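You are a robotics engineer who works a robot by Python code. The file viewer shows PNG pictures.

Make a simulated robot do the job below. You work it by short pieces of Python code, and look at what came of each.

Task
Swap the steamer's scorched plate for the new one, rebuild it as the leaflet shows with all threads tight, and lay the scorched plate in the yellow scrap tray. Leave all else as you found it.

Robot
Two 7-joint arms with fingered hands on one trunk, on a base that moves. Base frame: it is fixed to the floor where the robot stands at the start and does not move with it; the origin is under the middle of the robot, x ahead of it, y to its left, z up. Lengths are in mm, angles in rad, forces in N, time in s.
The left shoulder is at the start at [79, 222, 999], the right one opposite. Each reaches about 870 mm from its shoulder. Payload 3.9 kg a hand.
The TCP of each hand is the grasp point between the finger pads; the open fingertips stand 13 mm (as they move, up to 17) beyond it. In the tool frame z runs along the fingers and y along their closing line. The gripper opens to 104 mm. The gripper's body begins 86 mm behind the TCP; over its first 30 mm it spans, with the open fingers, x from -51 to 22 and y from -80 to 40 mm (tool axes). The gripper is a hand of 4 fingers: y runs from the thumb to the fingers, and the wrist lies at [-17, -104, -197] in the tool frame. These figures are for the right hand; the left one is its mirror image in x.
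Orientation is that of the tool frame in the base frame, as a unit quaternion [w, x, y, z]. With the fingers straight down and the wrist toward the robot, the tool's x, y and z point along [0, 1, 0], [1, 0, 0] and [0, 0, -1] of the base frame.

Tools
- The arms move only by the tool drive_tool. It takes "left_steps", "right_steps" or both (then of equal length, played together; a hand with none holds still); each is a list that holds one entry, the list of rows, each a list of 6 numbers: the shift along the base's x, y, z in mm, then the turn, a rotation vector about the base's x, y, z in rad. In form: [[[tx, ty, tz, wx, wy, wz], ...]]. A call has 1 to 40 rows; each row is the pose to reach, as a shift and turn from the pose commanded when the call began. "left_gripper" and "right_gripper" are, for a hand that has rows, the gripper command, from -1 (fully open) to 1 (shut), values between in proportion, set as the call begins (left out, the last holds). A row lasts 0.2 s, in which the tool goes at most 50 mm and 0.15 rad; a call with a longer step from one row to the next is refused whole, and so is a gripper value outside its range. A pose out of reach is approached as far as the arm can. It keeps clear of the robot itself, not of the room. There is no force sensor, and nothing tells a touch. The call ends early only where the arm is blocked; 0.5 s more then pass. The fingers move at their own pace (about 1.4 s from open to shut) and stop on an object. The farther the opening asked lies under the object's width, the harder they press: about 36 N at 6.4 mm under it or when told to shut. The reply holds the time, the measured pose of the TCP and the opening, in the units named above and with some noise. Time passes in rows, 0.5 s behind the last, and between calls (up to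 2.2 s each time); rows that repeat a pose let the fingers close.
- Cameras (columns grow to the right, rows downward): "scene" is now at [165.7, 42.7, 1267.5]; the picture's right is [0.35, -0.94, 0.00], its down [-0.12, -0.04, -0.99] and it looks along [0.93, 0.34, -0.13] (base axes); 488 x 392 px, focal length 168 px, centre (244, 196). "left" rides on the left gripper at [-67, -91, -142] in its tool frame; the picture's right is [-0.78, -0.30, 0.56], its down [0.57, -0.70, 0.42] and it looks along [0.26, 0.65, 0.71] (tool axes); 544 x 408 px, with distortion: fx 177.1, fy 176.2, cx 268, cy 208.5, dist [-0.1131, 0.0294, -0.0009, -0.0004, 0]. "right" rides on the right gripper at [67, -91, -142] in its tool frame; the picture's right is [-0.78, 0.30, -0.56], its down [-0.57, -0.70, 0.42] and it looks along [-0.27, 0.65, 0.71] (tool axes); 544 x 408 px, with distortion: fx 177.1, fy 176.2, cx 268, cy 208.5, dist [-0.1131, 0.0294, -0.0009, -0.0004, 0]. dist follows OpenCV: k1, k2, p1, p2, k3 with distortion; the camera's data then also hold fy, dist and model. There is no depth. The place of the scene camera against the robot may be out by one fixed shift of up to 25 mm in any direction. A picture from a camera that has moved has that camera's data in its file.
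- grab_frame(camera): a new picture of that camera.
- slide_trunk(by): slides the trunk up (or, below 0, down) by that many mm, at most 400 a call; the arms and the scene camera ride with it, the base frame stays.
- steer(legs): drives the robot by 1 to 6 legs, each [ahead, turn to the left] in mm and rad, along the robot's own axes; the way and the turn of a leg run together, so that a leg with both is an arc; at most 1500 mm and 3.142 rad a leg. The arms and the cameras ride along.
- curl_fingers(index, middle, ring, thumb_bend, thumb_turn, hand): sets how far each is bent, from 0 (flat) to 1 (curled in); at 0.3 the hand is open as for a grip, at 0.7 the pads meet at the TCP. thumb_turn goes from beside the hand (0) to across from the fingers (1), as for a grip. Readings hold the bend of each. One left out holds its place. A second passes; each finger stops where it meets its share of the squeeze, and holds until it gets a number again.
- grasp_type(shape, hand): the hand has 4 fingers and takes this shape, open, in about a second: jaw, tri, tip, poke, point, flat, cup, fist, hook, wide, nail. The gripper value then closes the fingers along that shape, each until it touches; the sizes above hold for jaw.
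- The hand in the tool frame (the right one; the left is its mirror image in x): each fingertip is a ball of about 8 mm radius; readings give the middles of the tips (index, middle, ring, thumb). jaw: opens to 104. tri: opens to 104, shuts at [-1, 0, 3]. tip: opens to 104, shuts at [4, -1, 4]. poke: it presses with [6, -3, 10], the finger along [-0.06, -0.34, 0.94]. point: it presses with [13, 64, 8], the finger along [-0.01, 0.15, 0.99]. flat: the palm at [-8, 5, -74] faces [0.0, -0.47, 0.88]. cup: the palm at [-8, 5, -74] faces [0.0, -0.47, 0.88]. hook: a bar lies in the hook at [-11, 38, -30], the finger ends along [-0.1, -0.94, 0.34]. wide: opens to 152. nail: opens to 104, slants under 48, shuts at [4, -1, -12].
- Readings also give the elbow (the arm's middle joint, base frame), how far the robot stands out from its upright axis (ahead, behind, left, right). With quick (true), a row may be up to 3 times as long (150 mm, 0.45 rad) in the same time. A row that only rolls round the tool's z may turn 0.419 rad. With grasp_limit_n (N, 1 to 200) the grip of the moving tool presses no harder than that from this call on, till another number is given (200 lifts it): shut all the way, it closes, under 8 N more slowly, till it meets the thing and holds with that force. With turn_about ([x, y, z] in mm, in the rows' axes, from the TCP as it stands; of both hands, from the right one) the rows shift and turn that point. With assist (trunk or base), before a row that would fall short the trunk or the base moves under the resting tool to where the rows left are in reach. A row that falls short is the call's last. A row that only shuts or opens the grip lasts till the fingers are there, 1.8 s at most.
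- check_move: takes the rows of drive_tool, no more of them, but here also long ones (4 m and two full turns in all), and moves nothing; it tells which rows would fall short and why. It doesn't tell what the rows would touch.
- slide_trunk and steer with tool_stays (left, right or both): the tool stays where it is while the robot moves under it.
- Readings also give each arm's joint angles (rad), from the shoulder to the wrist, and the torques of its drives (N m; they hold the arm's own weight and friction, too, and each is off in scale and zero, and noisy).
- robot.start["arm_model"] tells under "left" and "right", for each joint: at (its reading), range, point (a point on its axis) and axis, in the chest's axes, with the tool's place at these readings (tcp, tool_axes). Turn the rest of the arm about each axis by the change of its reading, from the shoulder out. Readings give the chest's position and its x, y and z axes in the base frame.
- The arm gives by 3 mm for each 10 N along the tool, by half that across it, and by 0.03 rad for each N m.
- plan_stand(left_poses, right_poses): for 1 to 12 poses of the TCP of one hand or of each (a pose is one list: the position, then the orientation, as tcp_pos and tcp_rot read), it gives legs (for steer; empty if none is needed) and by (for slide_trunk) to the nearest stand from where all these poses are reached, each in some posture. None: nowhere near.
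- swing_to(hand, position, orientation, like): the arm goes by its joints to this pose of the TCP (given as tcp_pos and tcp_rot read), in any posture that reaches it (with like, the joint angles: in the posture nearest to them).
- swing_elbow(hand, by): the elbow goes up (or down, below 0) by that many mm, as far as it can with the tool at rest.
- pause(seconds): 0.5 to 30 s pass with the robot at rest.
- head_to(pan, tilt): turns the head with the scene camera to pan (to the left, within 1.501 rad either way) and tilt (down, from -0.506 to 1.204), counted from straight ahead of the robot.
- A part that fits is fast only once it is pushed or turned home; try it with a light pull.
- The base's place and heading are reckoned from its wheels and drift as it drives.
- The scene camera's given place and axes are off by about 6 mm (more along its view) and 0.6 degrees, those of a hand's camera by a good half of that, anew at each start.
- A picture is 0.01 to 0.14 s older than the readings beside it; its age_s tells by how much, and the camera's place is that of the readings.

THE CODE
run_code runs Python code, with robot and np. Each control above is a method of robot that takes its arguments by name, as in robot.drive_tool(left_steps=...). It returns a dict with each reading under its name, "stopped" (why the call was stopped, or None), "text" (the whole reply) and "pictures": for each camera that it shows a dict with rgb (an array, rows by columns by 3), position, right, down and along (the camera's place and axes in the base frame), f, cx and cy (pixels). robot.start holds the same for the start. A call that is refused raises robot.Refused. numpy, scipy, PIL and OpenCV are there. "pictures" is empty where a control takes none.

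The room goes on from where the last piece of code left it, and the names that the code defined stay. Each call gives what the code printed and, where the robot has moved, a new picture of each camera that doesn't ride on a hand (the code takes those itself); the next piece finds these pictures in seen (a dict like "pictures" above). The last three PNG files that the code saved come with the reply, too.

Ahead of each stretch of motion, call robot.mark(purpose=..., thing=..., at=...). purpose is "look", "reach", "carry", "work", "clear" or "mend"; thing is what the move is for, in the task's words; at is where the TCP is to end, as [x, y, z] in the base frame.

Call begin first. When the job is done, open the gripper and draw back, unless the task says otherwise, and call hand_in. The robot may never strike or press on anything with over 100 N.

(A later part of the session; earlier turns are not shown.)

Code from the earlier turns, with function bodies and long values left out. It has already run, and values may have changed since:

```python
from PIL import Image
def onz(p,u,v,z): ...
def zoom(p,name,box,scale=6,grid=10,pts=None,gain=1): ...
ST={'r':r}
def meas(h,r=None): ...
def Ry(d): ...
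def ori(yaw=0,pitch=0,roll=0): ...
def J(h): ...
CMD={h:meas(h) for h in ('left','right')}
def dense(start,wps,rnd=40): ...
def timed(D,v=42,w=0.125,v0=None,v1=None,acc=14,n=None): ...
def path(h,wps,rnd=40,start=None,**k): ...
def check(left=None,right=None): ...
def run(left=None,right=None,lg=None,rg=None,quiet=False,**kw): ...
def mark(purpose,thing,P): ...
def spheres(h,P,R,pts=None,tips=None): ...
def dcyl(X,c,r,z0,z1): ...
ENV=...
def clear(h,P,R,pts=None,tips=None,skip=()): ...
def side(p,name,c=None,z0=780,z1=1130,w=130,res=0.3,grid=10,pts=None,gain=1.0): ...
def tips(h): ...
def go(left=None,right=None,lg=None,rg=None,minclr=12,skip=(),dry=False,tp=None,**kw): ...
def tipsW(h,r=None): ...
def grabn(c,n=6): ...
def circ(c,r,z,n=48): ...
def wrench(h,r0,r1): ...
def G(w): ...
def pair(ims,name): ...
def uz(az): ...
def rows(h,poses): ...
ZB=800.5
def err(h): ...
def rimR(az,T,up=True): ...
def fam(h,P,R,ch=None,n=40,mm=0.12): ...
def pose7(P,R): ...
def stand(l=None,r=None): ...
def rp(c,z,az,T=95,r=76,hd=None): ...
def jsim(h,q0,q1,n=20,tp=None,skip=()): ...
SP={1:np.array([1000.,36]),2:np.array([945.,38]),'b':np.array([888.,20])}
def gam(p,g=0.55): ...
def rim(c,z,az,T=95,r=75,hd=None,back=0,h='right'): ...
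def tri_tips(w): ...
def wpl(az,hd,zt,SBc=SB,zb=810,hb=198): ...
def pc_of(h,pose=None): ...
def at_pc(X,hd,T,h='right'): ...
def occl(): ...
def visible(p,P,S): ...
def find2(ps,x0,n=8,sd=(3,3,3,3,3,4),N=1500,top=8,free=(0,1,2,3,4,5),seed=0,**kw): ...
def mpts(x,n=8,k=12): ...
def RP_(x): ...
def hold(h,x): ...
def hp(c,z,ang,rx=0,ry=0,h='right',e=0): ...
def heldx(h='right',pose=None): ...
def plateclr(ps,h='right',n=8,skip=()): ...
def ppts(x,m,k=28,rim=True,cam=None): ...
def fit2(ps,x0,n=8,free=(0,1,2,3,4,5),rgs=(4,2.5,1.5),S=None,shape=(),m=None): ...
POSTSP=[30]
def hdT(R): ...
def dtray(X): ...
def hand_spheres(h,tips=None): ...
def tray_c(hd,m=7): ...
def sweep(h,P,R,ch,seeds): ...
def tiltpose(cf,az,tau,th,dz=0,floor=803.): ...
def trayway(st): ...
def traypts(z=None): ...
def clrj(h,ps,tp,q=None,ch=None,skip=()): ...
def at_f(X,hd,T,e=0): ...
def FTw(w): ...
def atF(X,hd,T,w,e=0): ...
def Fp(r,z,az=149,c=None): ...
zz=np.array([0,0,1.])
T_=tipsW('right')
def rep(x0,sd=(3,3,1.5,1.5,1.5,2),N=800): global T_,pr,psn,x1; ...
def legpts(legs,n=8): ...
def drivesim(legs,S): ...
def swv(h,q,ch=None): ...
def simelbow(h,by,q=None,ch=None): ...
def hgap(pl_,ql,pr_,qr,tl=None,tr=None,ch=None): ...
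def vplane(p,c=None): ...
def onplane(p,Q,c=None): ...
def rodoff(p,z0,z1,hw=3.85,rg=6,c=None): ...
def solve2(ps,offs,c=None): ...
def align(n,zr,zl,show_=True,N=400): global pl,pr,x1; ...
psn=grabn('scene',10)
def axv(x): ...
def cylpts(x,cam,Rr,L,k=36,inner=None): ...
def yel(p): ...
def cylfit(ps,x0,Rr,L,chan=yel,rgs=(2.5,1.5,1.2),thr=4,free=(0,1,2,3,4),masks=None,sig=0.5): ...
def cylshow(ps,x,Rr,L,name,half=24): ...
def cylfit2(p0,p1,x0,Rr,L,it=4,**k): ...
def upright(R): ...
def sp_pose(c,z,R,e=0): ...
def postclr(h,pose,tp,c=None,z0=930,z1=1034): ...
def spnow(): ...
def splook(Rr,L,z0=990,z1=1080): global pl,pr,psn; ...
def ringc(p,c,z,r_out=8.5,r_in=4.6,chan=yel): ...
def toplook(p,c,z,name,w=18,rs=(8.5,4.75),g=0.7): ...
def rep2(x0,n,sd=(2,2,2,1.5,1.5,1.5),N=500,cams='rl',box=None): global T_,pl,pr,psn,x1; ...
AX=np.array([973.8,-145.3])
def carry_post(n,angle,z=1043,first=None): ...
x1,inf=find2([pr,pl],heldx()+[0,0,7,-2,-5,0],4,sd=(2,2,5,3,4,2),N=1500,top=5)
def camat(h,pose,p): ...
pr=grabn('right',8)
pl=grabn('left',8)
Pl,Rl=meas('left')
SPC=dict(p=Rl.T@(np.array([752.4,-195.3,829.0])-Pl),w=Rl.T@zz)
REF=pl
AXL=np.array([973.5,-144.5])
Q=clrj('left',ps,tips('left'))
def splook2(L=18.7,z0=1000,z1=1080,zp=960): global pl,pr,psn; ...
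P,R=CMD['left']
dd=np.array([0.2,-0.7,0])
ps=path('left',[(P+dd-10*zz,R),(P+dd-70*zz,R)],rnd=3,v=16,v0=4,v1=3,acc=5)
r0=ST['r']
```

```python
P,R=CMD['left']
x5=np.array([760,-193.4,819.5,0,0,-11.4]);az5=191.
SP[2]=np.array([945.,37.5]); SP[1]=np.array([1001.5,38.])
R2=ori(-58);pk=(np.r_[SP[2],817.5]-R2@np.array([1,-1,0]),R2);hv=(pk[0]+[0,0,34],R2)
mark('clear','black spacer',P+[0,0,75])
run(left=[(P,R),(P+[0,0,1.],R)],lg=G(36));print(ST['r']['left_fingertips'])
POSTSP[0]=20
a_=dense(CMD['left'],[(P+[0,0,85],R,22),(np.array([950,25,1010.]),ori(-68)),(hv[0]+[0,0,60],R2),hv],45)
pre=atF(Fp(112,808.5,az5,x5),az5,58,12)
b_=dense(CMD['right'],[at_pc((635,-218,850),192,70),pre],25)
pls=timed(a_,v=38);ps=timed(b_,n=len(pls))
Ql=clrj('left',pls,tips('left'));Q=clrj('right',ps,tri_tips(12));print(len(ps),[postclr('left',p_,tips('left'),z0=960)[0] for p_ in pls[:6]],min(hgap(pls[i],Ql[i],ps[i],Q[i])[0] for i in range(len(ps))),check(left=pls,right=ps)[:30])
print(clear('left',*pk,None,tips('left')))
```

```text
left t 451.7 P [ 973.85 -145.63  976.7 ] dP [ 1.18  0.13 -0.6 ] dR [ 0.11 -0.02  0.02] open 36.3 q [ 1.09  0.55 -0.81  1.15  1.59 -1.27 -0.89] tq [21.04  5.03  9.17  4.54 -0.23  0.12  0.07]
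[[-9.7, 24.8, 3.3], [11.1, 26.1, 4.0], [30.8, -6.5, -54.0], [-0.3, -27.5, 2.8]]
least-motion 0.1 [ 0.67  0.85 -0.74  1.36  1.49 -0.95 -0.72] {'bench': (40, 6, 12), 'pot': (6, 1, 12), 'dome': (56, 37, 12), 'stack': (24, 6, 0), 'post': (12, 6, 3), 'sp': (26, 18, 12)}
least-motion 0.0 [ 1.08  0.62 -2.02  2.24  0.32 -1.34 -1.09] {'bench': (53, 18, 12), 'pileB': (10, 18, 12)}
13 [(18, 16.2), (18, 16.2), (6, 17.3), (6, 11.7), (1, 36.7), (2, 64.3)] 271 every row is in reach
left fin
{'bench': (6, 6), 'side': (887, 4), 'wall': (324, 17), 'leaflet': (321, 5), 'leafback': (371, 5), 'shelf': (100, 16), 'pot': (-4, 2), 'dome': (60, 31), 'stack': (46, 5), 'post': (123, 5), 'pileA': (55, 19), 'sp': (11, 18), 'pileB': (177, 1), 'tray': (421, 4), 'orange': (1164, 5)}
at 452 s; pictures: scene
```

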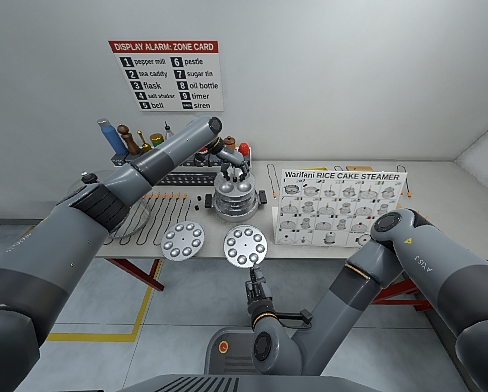

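```python
def tri_tips2(w): t=tri_tips(w);t[0,0]=8.5;return t
for k in (2,1):
  for w in (24,28):
    o=[]
    for yaw in (10,0,-10,-20,-30,-40,-50,-60,-75,-90):
        R2=ori(yaw);pk=(np.r_[SP[k],817.5]-R2@np.array([1,-1,0]),R2);S=spheres('left',*pk,None,tri_tips2(w))
        c1=(ENV['pot'](S[:,:3])-S[:,3]).min();c2=(dcyl(S[:,:3],SP[1],8,ZB,820)-S[:,3]).min() if k==2 else 99;c3=(ENV['shelf'](S[:,:3])-S[:,3]).min()
        o.append((yaw,round(c1),round(c2),round(c3)))
    print(k,w,o)
pl=grabn('left',6);zoom(gam(pl),'a.png',(0,0,544,408),2,50,pts=[[*SP[1],819.5],[*SP[2],819.5]])
psn=grabn('scene',8);zoom(gam(psn),'b.png',(170,170,250,240),12,10,pts=[[*SP[1],819.5],[*SP[2],819.5]])
```

```text
2 24 [(10, 26, 14, 105), (0, 20, 16, 106), (-10, 14, 14, 104), (-20, 9, 13, 101), (-30, 5, 14, 99), (-40, 2, 17, 98), (-50, 0, 20, 98), (-60, -1, 23, 100), (-75, -1, 26, 106), (-90, -1, 26, 113)]
2 28 [(10, 26, 13, 105), (0, 20, 15, 106), (-10, 14, 13, 104), (-20, 9, 12, 101), (-30, 5, 13, 99), (-40, 2, 16, 98), (-50, -1, 20, 98), (-60, -2, 23, 100), (-75, -2, 26, 106), (-90, -2, 26, 113)]
1 24 [(10, 23, 99, 50), (0, 28, 99, 51), (-10, 26, 99, 50), (-20, 22, 99, 46), (-30, 18, 99, 44), (-40, 13, 99, 43), (-50, 7, 99, 43), (-60, 1, 99, 44), (-75, -5, 99, 49), (-90, -3, 99, 56)]
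1 28 [(10, 23, 99, 49), (0, 28, 99, 51), (-10, 27, 99, 49), (-20, 23, 99, 46), (-30, 18, 99, 44), (-40, 13, 99, 43), (-50, 7, 99, 43), (-60, 1, 99, 44), (-75, -6, 99, 49), (-90, -4, 99, 56)]
at 452 s; pictures: a.png, b.png
```

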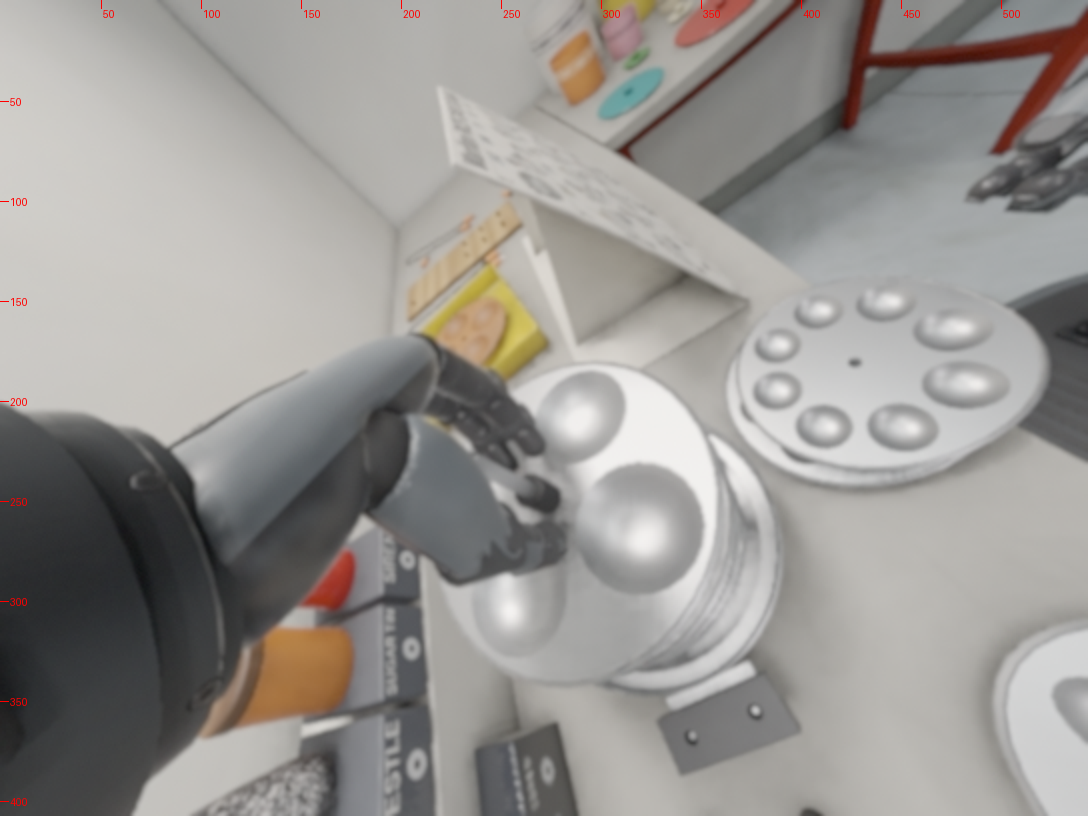

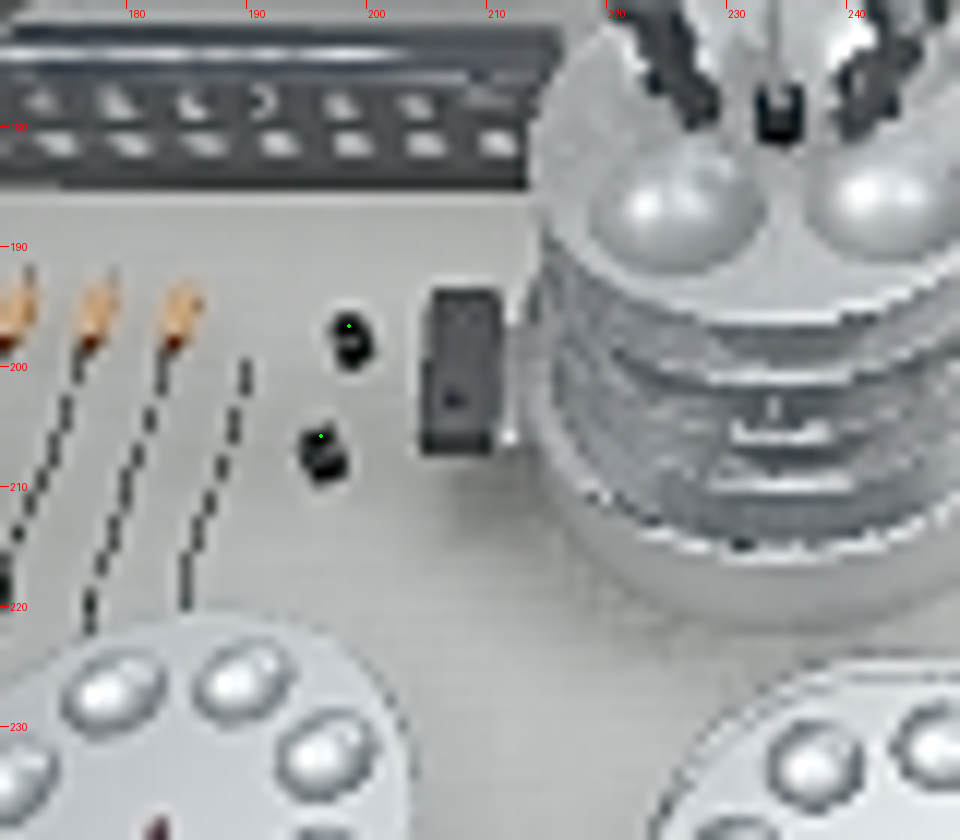

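```python
P,R=CMD['left']
R2=ori(-12);pk=(np.r_[SP[2],817.5]-R2@np.array([1,-1,0]),R2);hv=(pk[0]+[0,0,34],R2)
a_=dense(CMD['left'],[(P+[0,0,88],R,18),(np.array([950,25,1030.]),ori(-50)),(hv[0]+[0,3,70],R2),hv],45)
pls=timed(a_,v=38,w=0.135);ps=timed(b_,n=len(pls))
Ql=clrj('left',pls,tips('left'));Q=clrj('right',ps,tri_tips(12));print(len(ps),[postclr('left',p_,tips('left'),z0=960)[0] for p_ in pls[:6]])
assert 'every row' in check(left=pls,right=ps)
mark('reach','black spacer',pk[0])
run(left=pls,right=ps)
rep2(x5,8,cams='r');Tl=tipsW('left')
zoom(gam(pl,.7),'b.png',(220,190,340,310),7,10,pts=np.r_[Tl,circ(SP[2],8,819.5,16),circ(SP[1],8,819.5,16)])
```

```text
least-motion 0.2 [ 0.53  0.88 -0.83  1.61  0.64 -0.84  0.61] {'bench': (40, 6, 14), 'pot': (17, 1, 14), 'stack': (25, 6, 0), 'post': (15, 0, 0), 'pileA': (56, 18, 14), 'sp': (26, 6, 14)}
least-motion 0.0 [ 1.08  0.62 -2.02  2.24  0.32 -1.34 -1.09] {'bench': (53, 18, 14), 'pileB': (10, 18, 14)}
15 [(18, 16.2), (18, 16.2), (6, 22.4), (0, 17.2), (0, 42.7), (1, 73.1)]
left t 455.3 P [946.95  39.21 850.3 ] dP [ 1.18  2.9  -1.2 ] dR [ 0.15  0.21 -0.21] open 35.3 q [ 0.53  0.88 -0.83  1.6   0.64 -0.83  0.61] tq [14.89  7.62 10.34  5.73 -1.48  0.29  0.09]
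right t 455.3 P [ 653.57 -212.83  823.3 ] dP [-0.71  2.34  0.36] dR [ 0.03 -0.34 -0.08] open 11.6 q [ 1.07  0.61 -2.02  2.23  0.31 -1.34 -1.09] tq [ 9.87  1.73  4.94  6.33 -1.11 -0.2  -0.01]
err [-0.7  2.3  0.4] [190.9  58.3] [[651.1, -221.9, 808.9], [648.1, -202.4, 808.7], [606.8, -191.7, 857.7], [663.1, -210.7, 834.6]] [[8.4, 14.4, 4.0], [-11.3, 14.2, 4.8], [-29.6, -7.3, -53.7], [-0.3, -14.7, 2.4]]
r [ 760.5 -193.4  819.2   -0.4   -0.1  -11.8] {'med': 0.25, 'n': 269, 'good': 212, 'spread': np.float64(0.1)}
right only [ 760.4 -193.4  819.2   -0.4   -0.1  -11.8] {'med': 0.24, 'n': 269, 'good': 208}
r [113.  112.7 153.6  98.9] az [206.3 196.3 191.2 201.9] z [-10.2 -10.4  38.8  15.4]
at 455 s; pictures: scene, a.png, b.png
```

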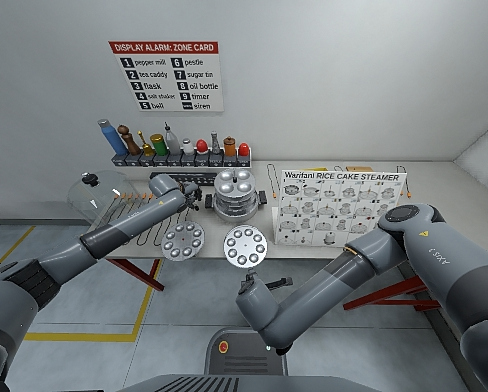

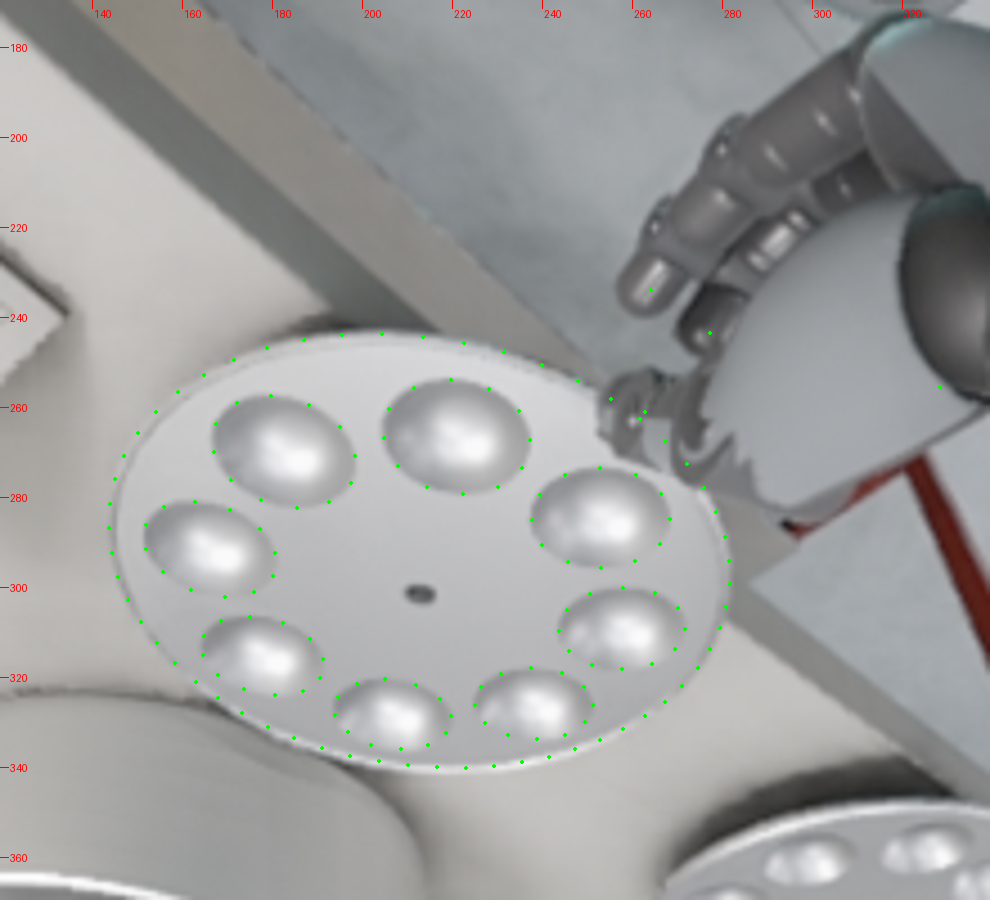

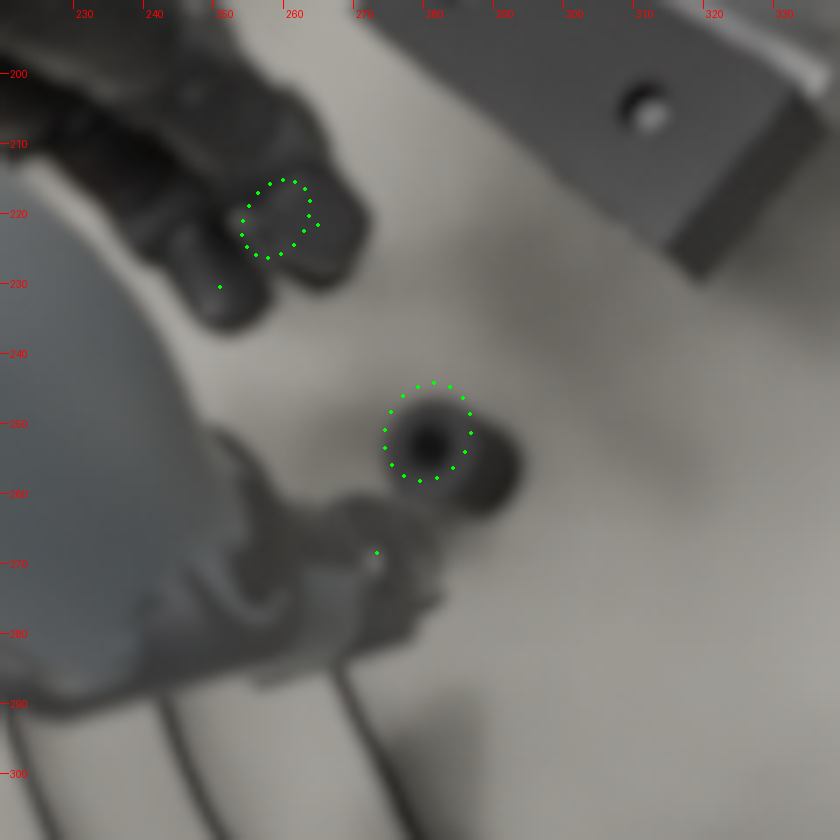

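```python
x5=x1.copy();s2=onz(pl,280.8,253.3,819.3);print(s2.round(1));SP[2]=s2[:2]
e=err('left');R2=CMD['left'][1]
pk=(np.r_[SP[2],818.8]-R2@np.array([1,-1,0])-e*[0.6,0.4,0],R2)
er=np.array([-0.8,0.5,1.0])
ps=path('right',[atF(Fp(100,807.5,190.7,x5),190.7,47,36,er),atF(Fp(86,807.7,190.7,x5),190.7,46,36,er)],rnd=5,v=10,w=0.08,v0=6,v1=3,acc=4)
pls=timed(dense(CMD['left'],[(pk[0]+[0,0,14],R2),pk],6),v=12,v0=6,v1=4,n=len(ps));print(len(ps))
go(left=pls,right=ps,lg=G(30),rg=G(36),skip=('sp','pileB','bench'),tp={'left':tri_tips2(30),'right':tri_tips(36)},minclr=8)
rep2(x5,8,cams='r');Tl=tipsW('left');print(Tl.round(1))
zoom(gam(pl,.7),'b.png',(220,200,330,310),8,10,pts=np.r_[Tl,circ(SP[2],8,819.5,16)])
```

```text
[942.8  38.7 819.3]
5
sim left 5 err 0.0 margin 0.92 q [ 0.51  0.83 -0.86  1.53  0.59 -0.77  0.62] elbow [ 528.  206. 1089.] {'pot': (14, 2, 3), 'stack': (65, 5, 0), 'pileA': (43, 19, 4)}
sim right 5 err 0.0 margin 0.28 q [ 0.99  0.67 -1.72  2.17  0.68 -1.33 -1.43] elbow [ 634. -541. 1139.] {}
left t 456.7 P [943.63  36.77 817.2 ] dP [ 0.73  0.41 -1.6 ] dR [ 0.15  0.21 -0.3 ] open 30.2 q [ 0.51  0.83 -0.85  1.52  0.6  -0.77  0.6 ] tq [14.46  7.33  9.87  5.81 -1.45  0.3   0.08]
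right t 456.7 P [ 692.01 -206.26  827.8 ] dP [-0.02  1.93 -0.81] dR [-0.01 -0.3  -0.  ] open 34.7 q [ 1.16  0.64 -1.86  2.17  0.73 -1.22 -1.31] tq [11.52  2.4   5.84  5.19 -1.04  0.02 -0.02]
err [-0.   1.9 -0.8] [190.6  46.3] [[678.9, -217.5, 805.6], [675.2, -197.9, 805.9], [653.3, -183.4, 870.1], [711.7, -201.6, 845.3]] [[8.6, 26.4, 4.5], [-11.4, 26.1, 4.3], [-29.6, -7.3, -53.7], [-0.9, -26.6, 2.5]]
r [ 764.1 -191.7  812.9    0.4   -2.2  -11.9] {'med': 0.39, 'n': 203, 'good': 124, 'spread': np.float64(0.1)}
right only [ 764.1 -191.7  812.7    0.4   -2.3  -11.9] {'med': 0.33, 'n': 197, 'good': 123}
r [ 89.2  89.3 108.9  52.1] az [208.8 195.9 187.4 202.7] z [-3.9 -3.6 61.3 34.4]
[[963.8  22.2 812.9]
 [968.2  42.7 812.9]
 [944.   68.1 871.3]
 [919.6  42.1 813.9]]
at 457 s; pictures: scene, a.png, b.png
```

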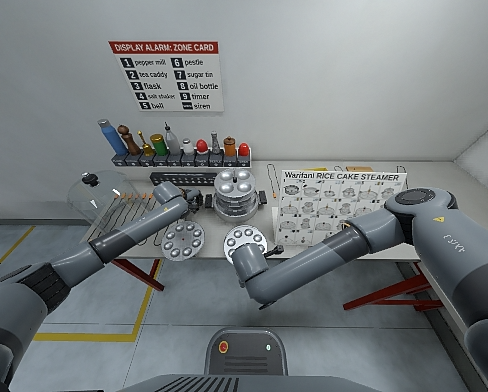

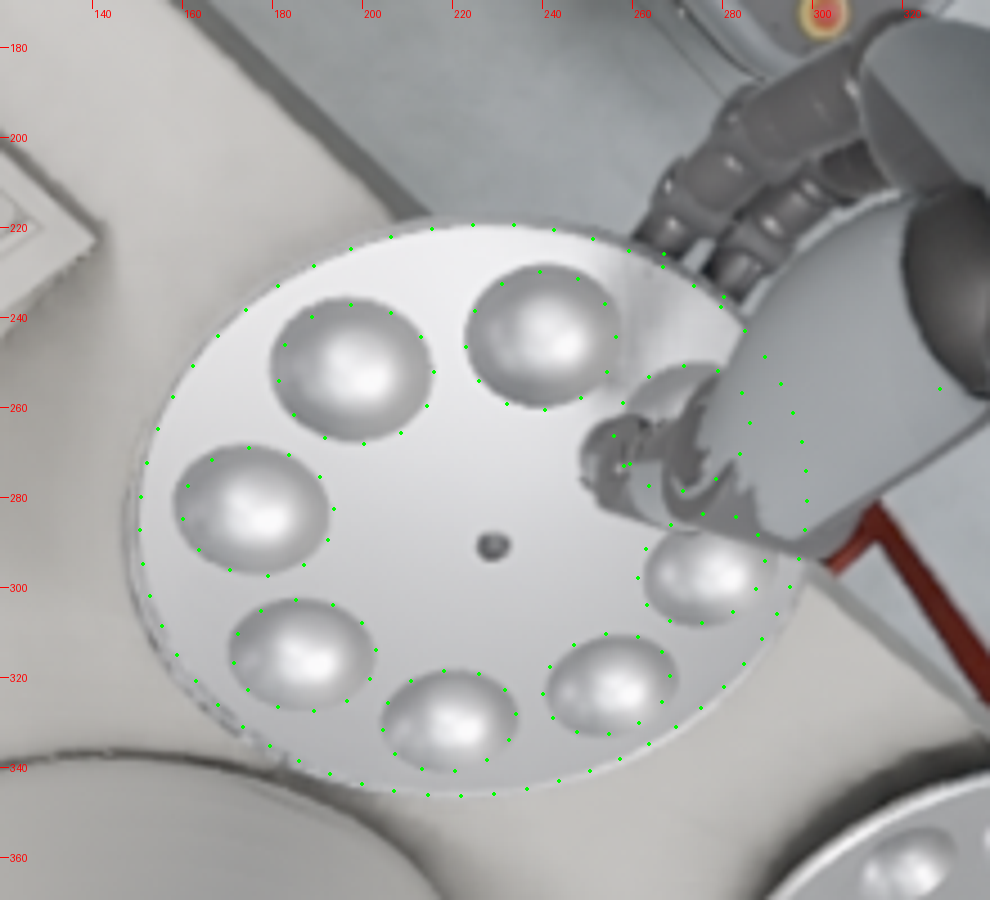

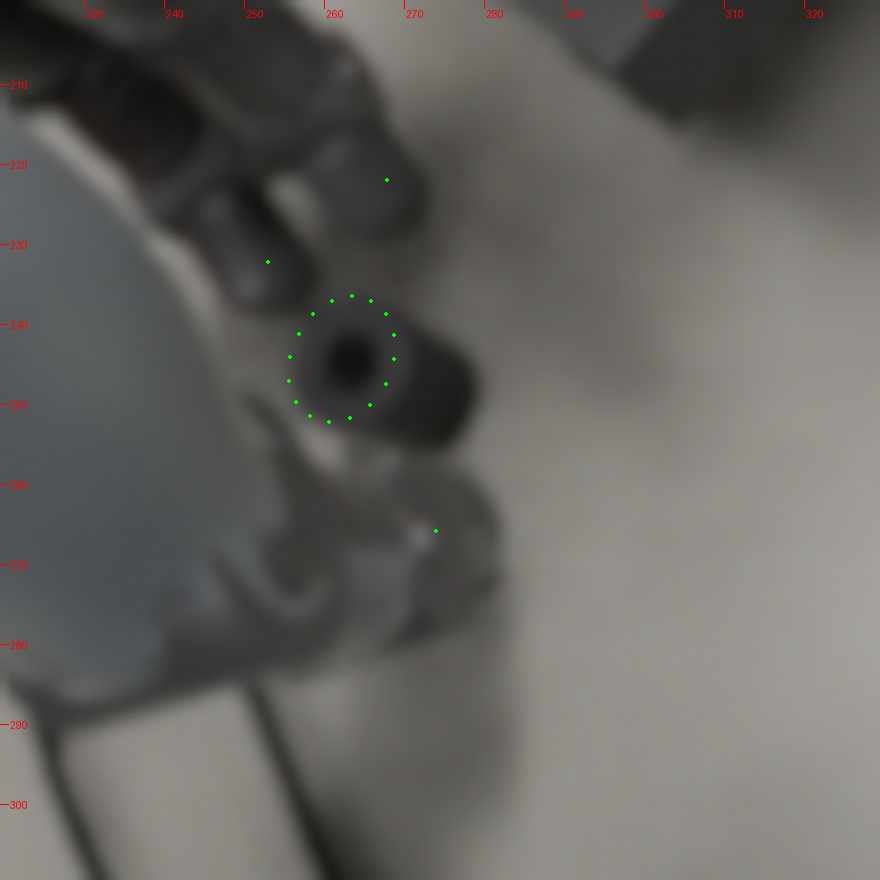

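```python
for x0 in (x5,x5+[1,0.5,-1,0,0,0],x5+[-1,0,1.5,0,0,0]):
    x_,inf=fit2([pr],x0,8,rgs=(2.5,1.5,1.2));print(x_.round(1),inf)
x1=fit2([pr],x5,8,rgs=(2.5,1.5,1.2))[0]
L=(T_-x1[:3])@RP_(x1);print('r',np.hypot(*L[:,:2].T).round(1),'z',L[:,2].round(1))
zoom(gam(pr),'a.png',(120,170,340,370),4.5,20,pts=np.r_[T_,mpts(x1,8)])
```

```text
[ 760.2 -194.8  819.5    0.    -0.3  -11.8] {'med': 0.18, 'n': 214, 'good': 191}
[ 760.8 -194.4  817.7   -1.3   -1.2  -12.2] {'med': 0.27, 'n': 204, 'good': 165}
[ 760.2 -194.7  819.5    0.    -0.3  -11.8] {'med': 0.2, 'n': 213, 'good': 186}
r [ 84.5  85.1 107.2  48.9] z [-13.4 -13.1  51.2  26.1]
at 457 s; pictures: a.png
```

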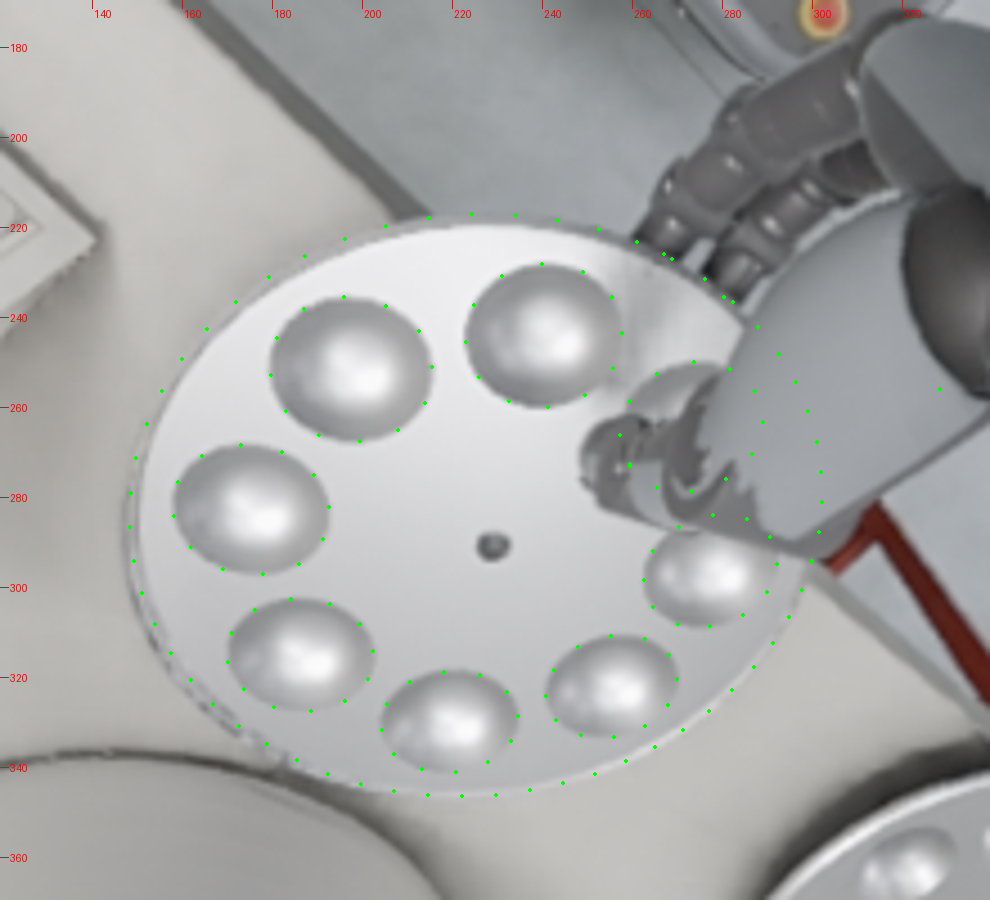

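```python
x5=x1.copy();P,R=CMD['right'];u=uz(190.7)
mark('reach','plate 5 of the steamer',P+8*zz)
run(right=[(P+3*zz+0.5*u,R),(P+6*zz+0.5*u,R),(P+8*zz,R),(P+8*zz,R)],left=[CMD['left']]*4,lg=1,grasp_limit_n=10)
print(tipsW('right').round(1).tolist(),ST['r']['left_fingertips'])
run(right=[(P+7*zz,R)]+[(P+6*zz,R)]*4,rg=1,grasp_limit_n=6)
def rep3(x0,n,sd=(2,2,2,1.5,1.5,1.5),N=500,cams='r'):
    global pr,pl,psn,x1,T_
    print('err',err('right').round(1),np.round(hdT(meas('right')[1]),1),tipsW('right').round(1).tolist(),ST['r']['right_fingertips'])
    pr=grabn('right',8);pl=grabn('left',8);psn=grabn('scene',6);ps_=[dict(r=pr,l=pl,s=psn)[c] for c in cams]
    x1,inf=find2(ps_,x0,n,sd=sd,N=N,top=6);cand=[(x1,inf)]
    for s in (-8,-5,-2.5,2.5,5,8):
        x_=x1.copy();d=x1[:3]-pr['position'];x_[:3]+=s*d/np.linalg.norm(d);cand.append(fit2(ps_,x_,n,rgs=(3,2,1.5)))
    x1,inf=max(cand,key=lambda t:t[1]['good']);print(cams,x1.round(1),inf)
    T_=tipsW('right');L=(T_-x1[:3])@RP_(x1);print('r',np.hypot(*L[:,:2].T).round(1),'az',(np.degrees(np.arctan2(L[:,1],L[:,0]))%360).round(1),'z',L[:,2].round(1))
    zoom(gam(pr),'a.png',(120,170,340,370),4.5,20,pts=np.r_[T_,mpts(x1,n)])
rep3(x5+[6,1,4,-1,8,0],8,sd=(5,2,4,2,4,2),N=2000)
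print(ST['r']['left_fingertips'],tipsW('left').round(1).tolist())
zoom(gam(pl,.6),'b.png',(230,210,300,280),10,10,pts=np.r_[tipsW('left')])
```

```text
left t 458.0 P [943.73  37.94 817.9 ] dP [ 0.82  1.57 -0.9 ] dR [ 0.31  0.15 -0.21] open 11.6 q [ 0.51  0.83 -0.85  1.53  0.6  -0.77  0.6 ] tq [14.53  6.35  9.64  5.19 -1.35  0.38  0.05]
right t 458.0 P [ 691.24 -207.22  836.2 ] dP [-0.8   0.97 -0.41] dR [-0.05 -0.53 -0.2 ] open 34.7 q [ 1.18  0.66 -1.85  2.2   0.74 -1.23 -1.31] tq [11.88  1.39  6.07  5.   -0.98 -0.06  0.03]
[[678.2, -218.5, 814.0], [674.6, -198.8, 814.3], [652.5, -184.2, 878.4], [711.5, -202.8, 853.6]] [[-7.9, 10.9, 4.2], [11.3, 11.0, 4.1], [30.1, -7.5, -55.3], [-0.5, -15.9, 2.6]]
right t 459.5 P [ 691.35 -207.71  833.7 ] dP [-0.69  0.48 -0.91] dR [-0.13 -0.26 -0.16] open 19.4 q [ 1.17  0.65 -1.85  2.19  0.74 -1.23 -1.31] tq [12.03  2.21  6.33  5.13 -0.94 -0.06  0.06]
err [-0.7  0.5 -0.9] [190.4  46.2] [[678.7, -219.6, 813.1], [676.4, -198.6, 815.0], [652.7, -184.7, 876.0], [700.8, -206.2, 838.8]] [[9.3, 25.0, 3.7], [-11.8, 22.5, 3.5], [-29.6, -7.3, -53.7], [0.3, -10.3, 3.4]]
r [ 762.9 -192.7  820.7   -0.     1.2  -11.5] {'med': 0.23, 'n': 202, 'good': 166}
r [ 88.2  86.5 111.5  63.8] az [209.2 195.4 187.4 203.7] z [-9.4 -7.6 53.  16.7]
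[[-7.5, 11.9, 3.7], [11.2, 11.8, 3.7], [29.6, -5.4, -63.3], [0.8, -14.4, 2.1]] [[953.7, 27.9, 814.0], [957.5, 46.2, 814.1], [944.9, 67.7, 881.2], [929.7, 41.6, 815.8]]
at 460 s; pictures: scene, a.png, b.png
```

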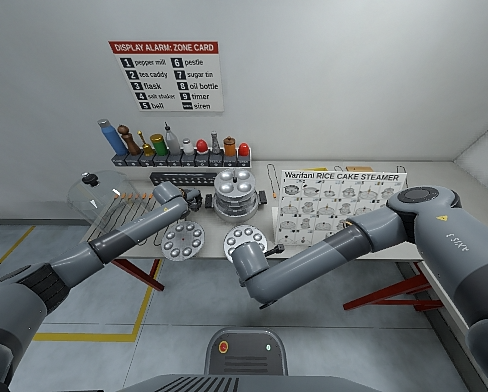

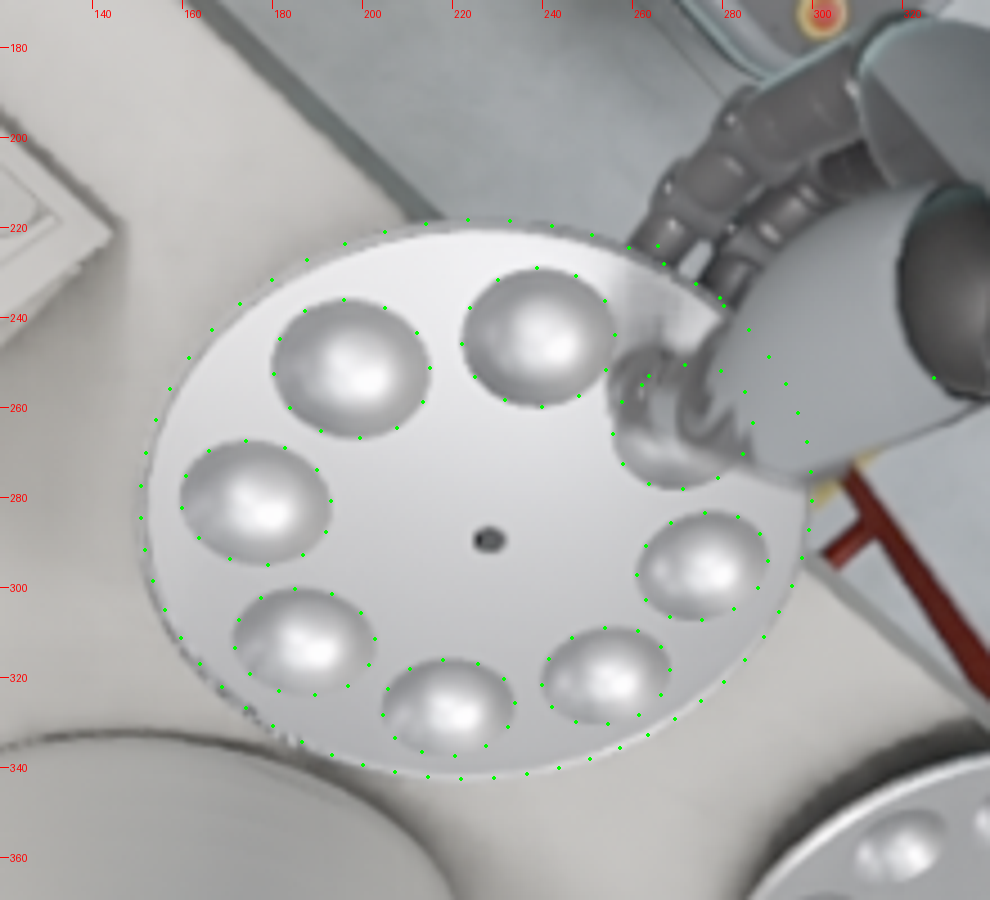

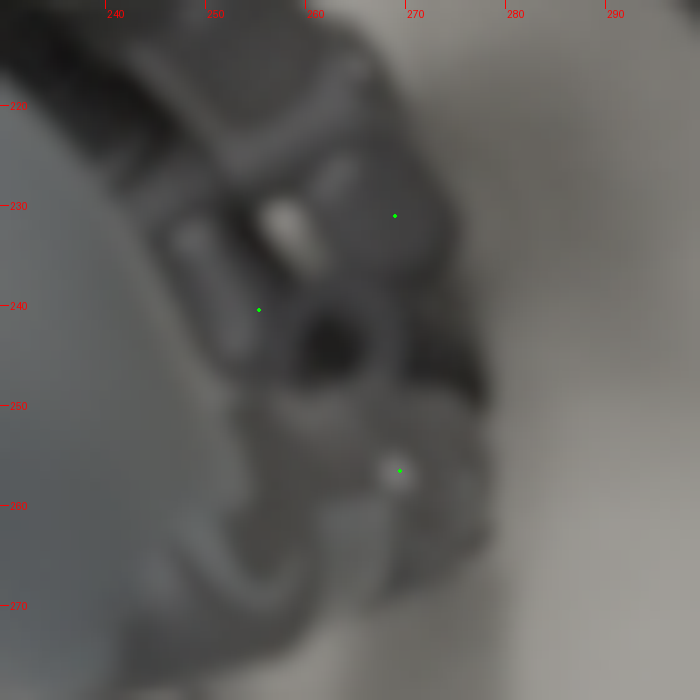

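```python
r_=robot.grab_frame(camera='right');print({k:r_[k] for k in r_ if k.startswith('right_') and ('tips' in k or 'open' in k or 'bend' in k)},r_['clock'])
if 'right_fingertips' in r_: ST['r']=r_
x1b=x1.copy();rep3(x1b,8,sd=(2,2,2,1.5,2,1.5),N=800)
zoom(gam(psn),'b.png',(215,215,285,285),12,10,pts=mpts(x1,8))
```

```text
Traceback (most recent call last):
  File "code241", line 2, in <module>
    r_=robot.grab_frame(camera='right');print({k:r_[k] for k in r_ if k.startswith('right_') and ('tips' in k or 'open' in k or 'bend' in k)},r_['clock'])
                                                                                                                                              ~~^^^^^^^^^
KeyError: 'clock'
at 462 s; pictures: none, as the robot has not moved
```

```python
print(r_.keys())
x1b=x1.copy();rep3(x1b,8,sd=(2,2,2,1.5,2,1.5),N=800)
zoom(gam(psn),'b.png',(215,215,285,285),12,10,pts=mpts(x1,8))
c_=robot.check_move(right_steps=rows('right',[CMD['right']]));print(c_['text'][:400],c_.keys())
```

```text
dict_keys(['stopped', 'text', 'taken', 'pictures'])
err [-0.7  0.5 -0.9] [190.4  46.2] [[678.7, -219.6, 813.1], [676.4, -198.6, 815.0], [652.7, -184.7, 876.0], [700.8, -206.2, 838.8]] [[9.3, 25.0, 3.7], [-11.8, 22.5, 3.5], [-29.6, -7.3, -53.7], [0.3, -10.3, 3.4]]
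r [ 763.9 -192.6  821.9   -0.6    2.1  -11.7] {'med': 0.24, 'n': 223, 'good': 175}
r [ 89.   87.4 113.3  65.1] az [209.2 195.5 187.9 203.9] z [-12.2 -10.1  50.2  14.4]
every row is in reach
right fingertips at the last pose, as now bent (base frame): [[711.0, 85.0, 817.0], [700.0, 102.0, 817.0], [663.0, 100.0, 882.0], [717.0, 100.0, 835.0]] dict_keys(['stopped', 'text', 'every row is in reach', 'right fingertips at the last pose, as now bent (base frame)', 'pictures'])
at 467 s; pictures: scene, a.png, b.png
```

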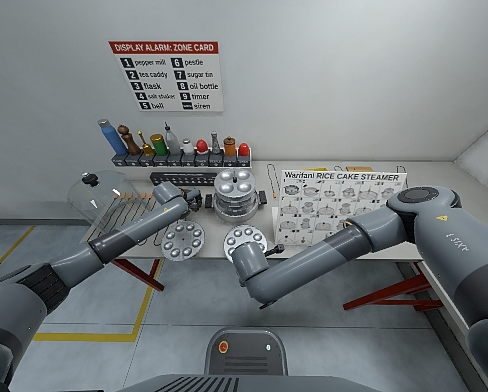

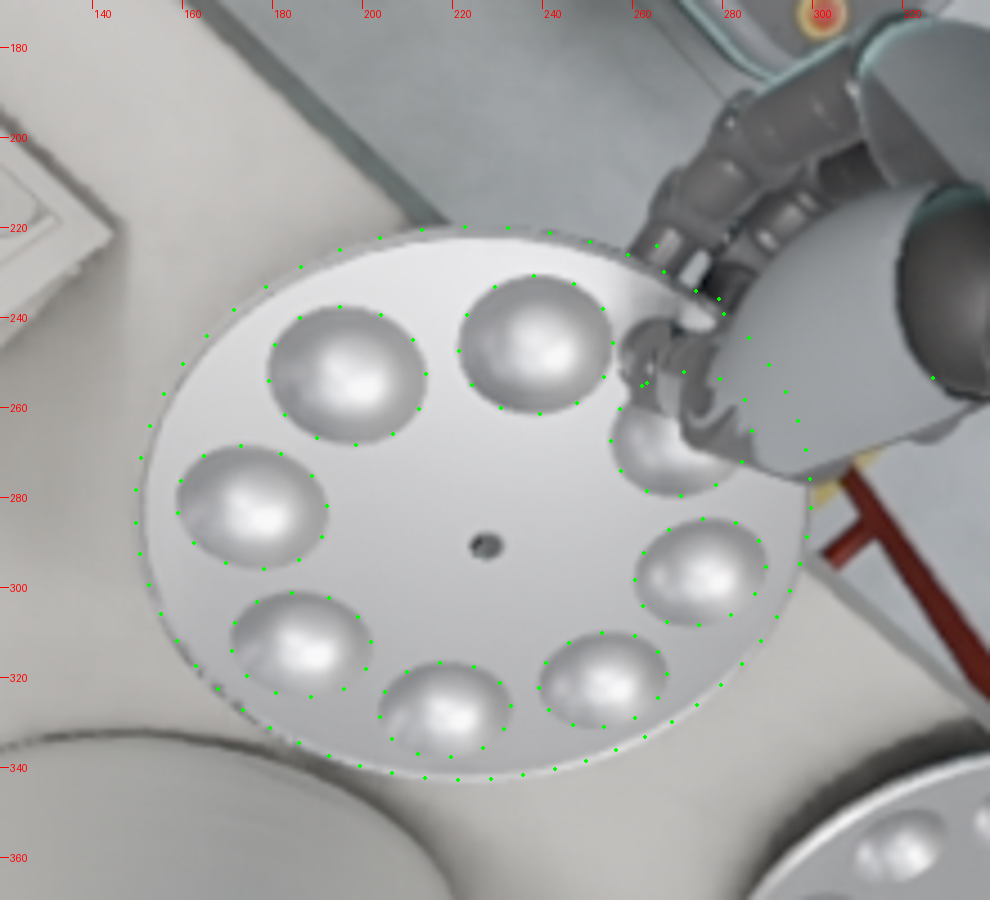

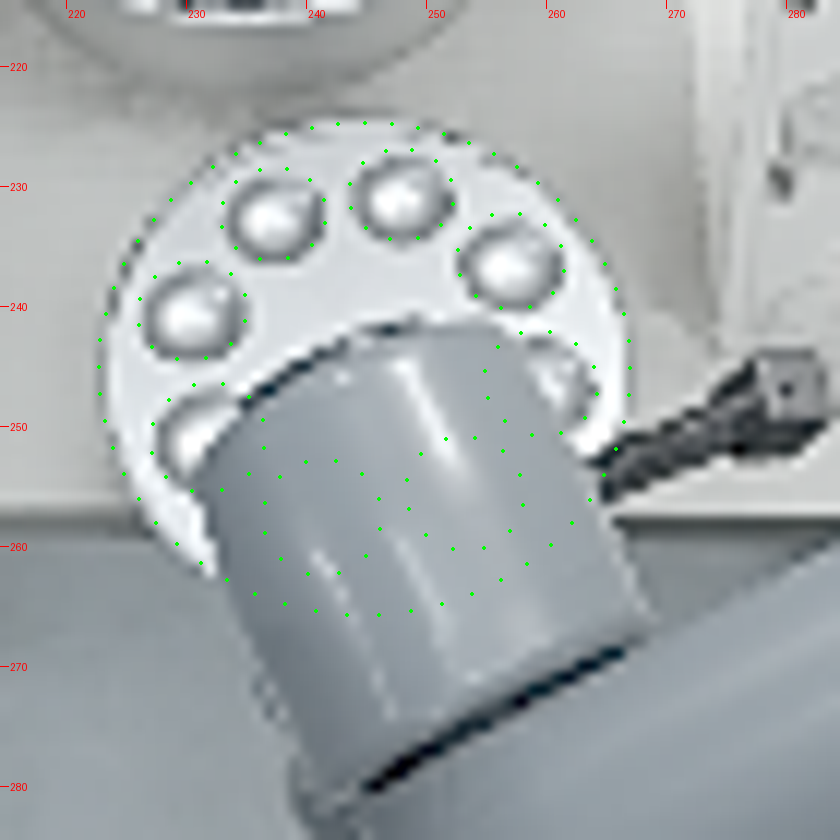

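```python
P,R=CMD['right'];x5b=x1.copy()
mark('mend','plate 5 of the steamer',P-15*u+3*zz)
run(right=[(P+1.5*zz,R),(P-2*u+3*zz,R),(P-6*u+3*zz,R),(P-11*u+3*zz,R),(P-15*u+3*zz,R)],rg=G(25),grasp_limit_n=10)
rep3(x5b+[6,1,-1,-1,4,0],8,sd=(4,2,3,2,3,2),N=2000)
```

```text
right t 468.9 P [ 705.61 -204.68  835.8 ] dP [-1.17  0.72 -1.81] dR [-0.04 -0.19 -0.12] open 23.1 q [ 1.19  0.65 -1.83  2.16  0.78 -1.21 -1.34] tq [12.87  1.81  6.58  4.39 -0.95 -0.14  0.04]
err [-1.2  0.7 -1.8] [190.5  46.2] [[695.9, -215.7, 818.0], [692.7, -195.9, 818.9], [667.0, -181.7, 878.2], [722.2, -201.6, 848.3]] [[9.0, 20.8, 4.0], [-11.0, 19.9, 3.7], [-29.6, -7.3, -53.7], [0.0, -20.7, 3.5]]
r [ 778.  -191.1  822.    -0.7    3.   -11.8] {'med': 0.25, 'n': 217, 'good': 178}
r [ 85.3  85.2 114.   58.1] az [208.5 195.  187.4 202.5] z [-8.5 -7.6 50.5 23.3]
at 469 s; pictures: scene, a.png
```

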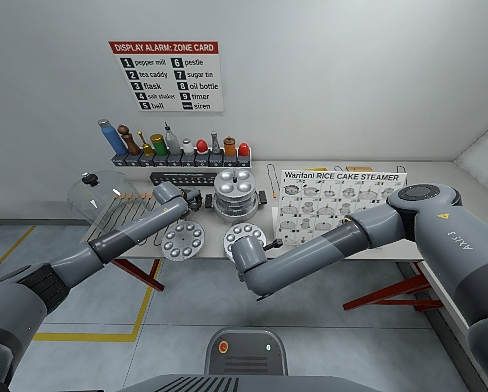

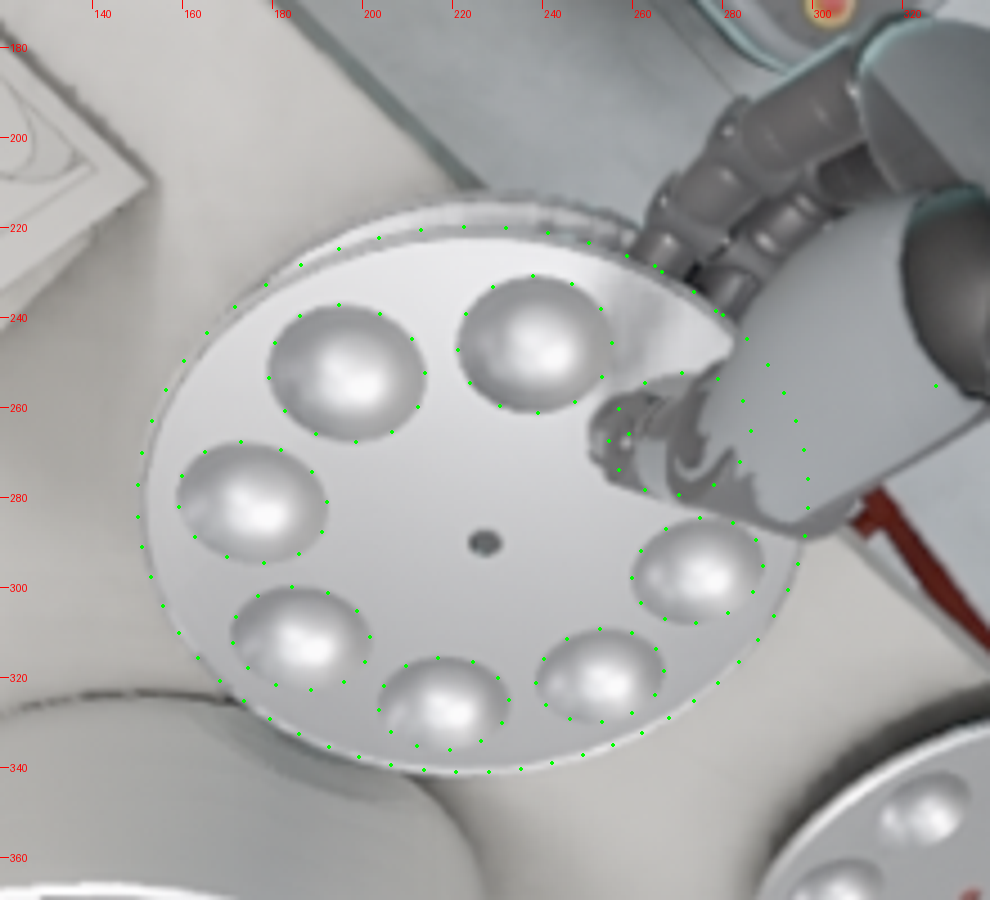

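```python
x5b=x1.copy();P,R=CMD['right']
run(right=[(P,R)],rg=1,grasp_limit_n=9);print(ST['r']['right_fingertips'],tipsW('right').round(1).tolist())
rep3(x5b,8,sd=(3,2,3,2,3,2),N=1000)
```

```text
right t 470.6 P [ 706.01 -204.53  835.8 ] dP [-0.77  0.87 -1.81] dR [ 0.06 -0.57 -0.05] open 0.5 q [ 1.19  0.65 -1.83  2.16  0.78 -1.22 -1.34] tq [11.74  1.83  6.23  4.98 -0.84 -0.03  0.04]
[[7.5, 8.0, 4.3], [-11.3, 7.8, 3.8], [-30.0, -6.9, -58.9], [-0.5, -7.7, 3.3]] [[705.1, -212.3, 827.0], [701.4, -193.9, 827.5], [663.1, -182.0, 881.3], [713.5, -202.6, 839.1]]
err [-0.8  0.9 -1.8] [190.6  46.6] [[705.1, -212.3, 827.0], [701.4, -193.9, 827.5], [663.1, -182.0, 881.3], [713.5, -202.6, 839.1]] [[7.5, 8.0, 4.3], [-11.3, 7.8, 3.8], [-30.0, -6.9, -58.9], [-0.5, -7.7, 3.3]]
r [ 785.  -188.4  825.    -1.2    6.1  -12. ] {'med': 0.21, 'n': 235, 'good': 209, 'spread': np.float64(0.0)}
r [ 83.1  83.6 127.3  74. ] az [208.8 195.8 189.7 203.3] z [-7.  -6.5 43.1  6.1]
at 471 s; pictures: scene, a.png
```

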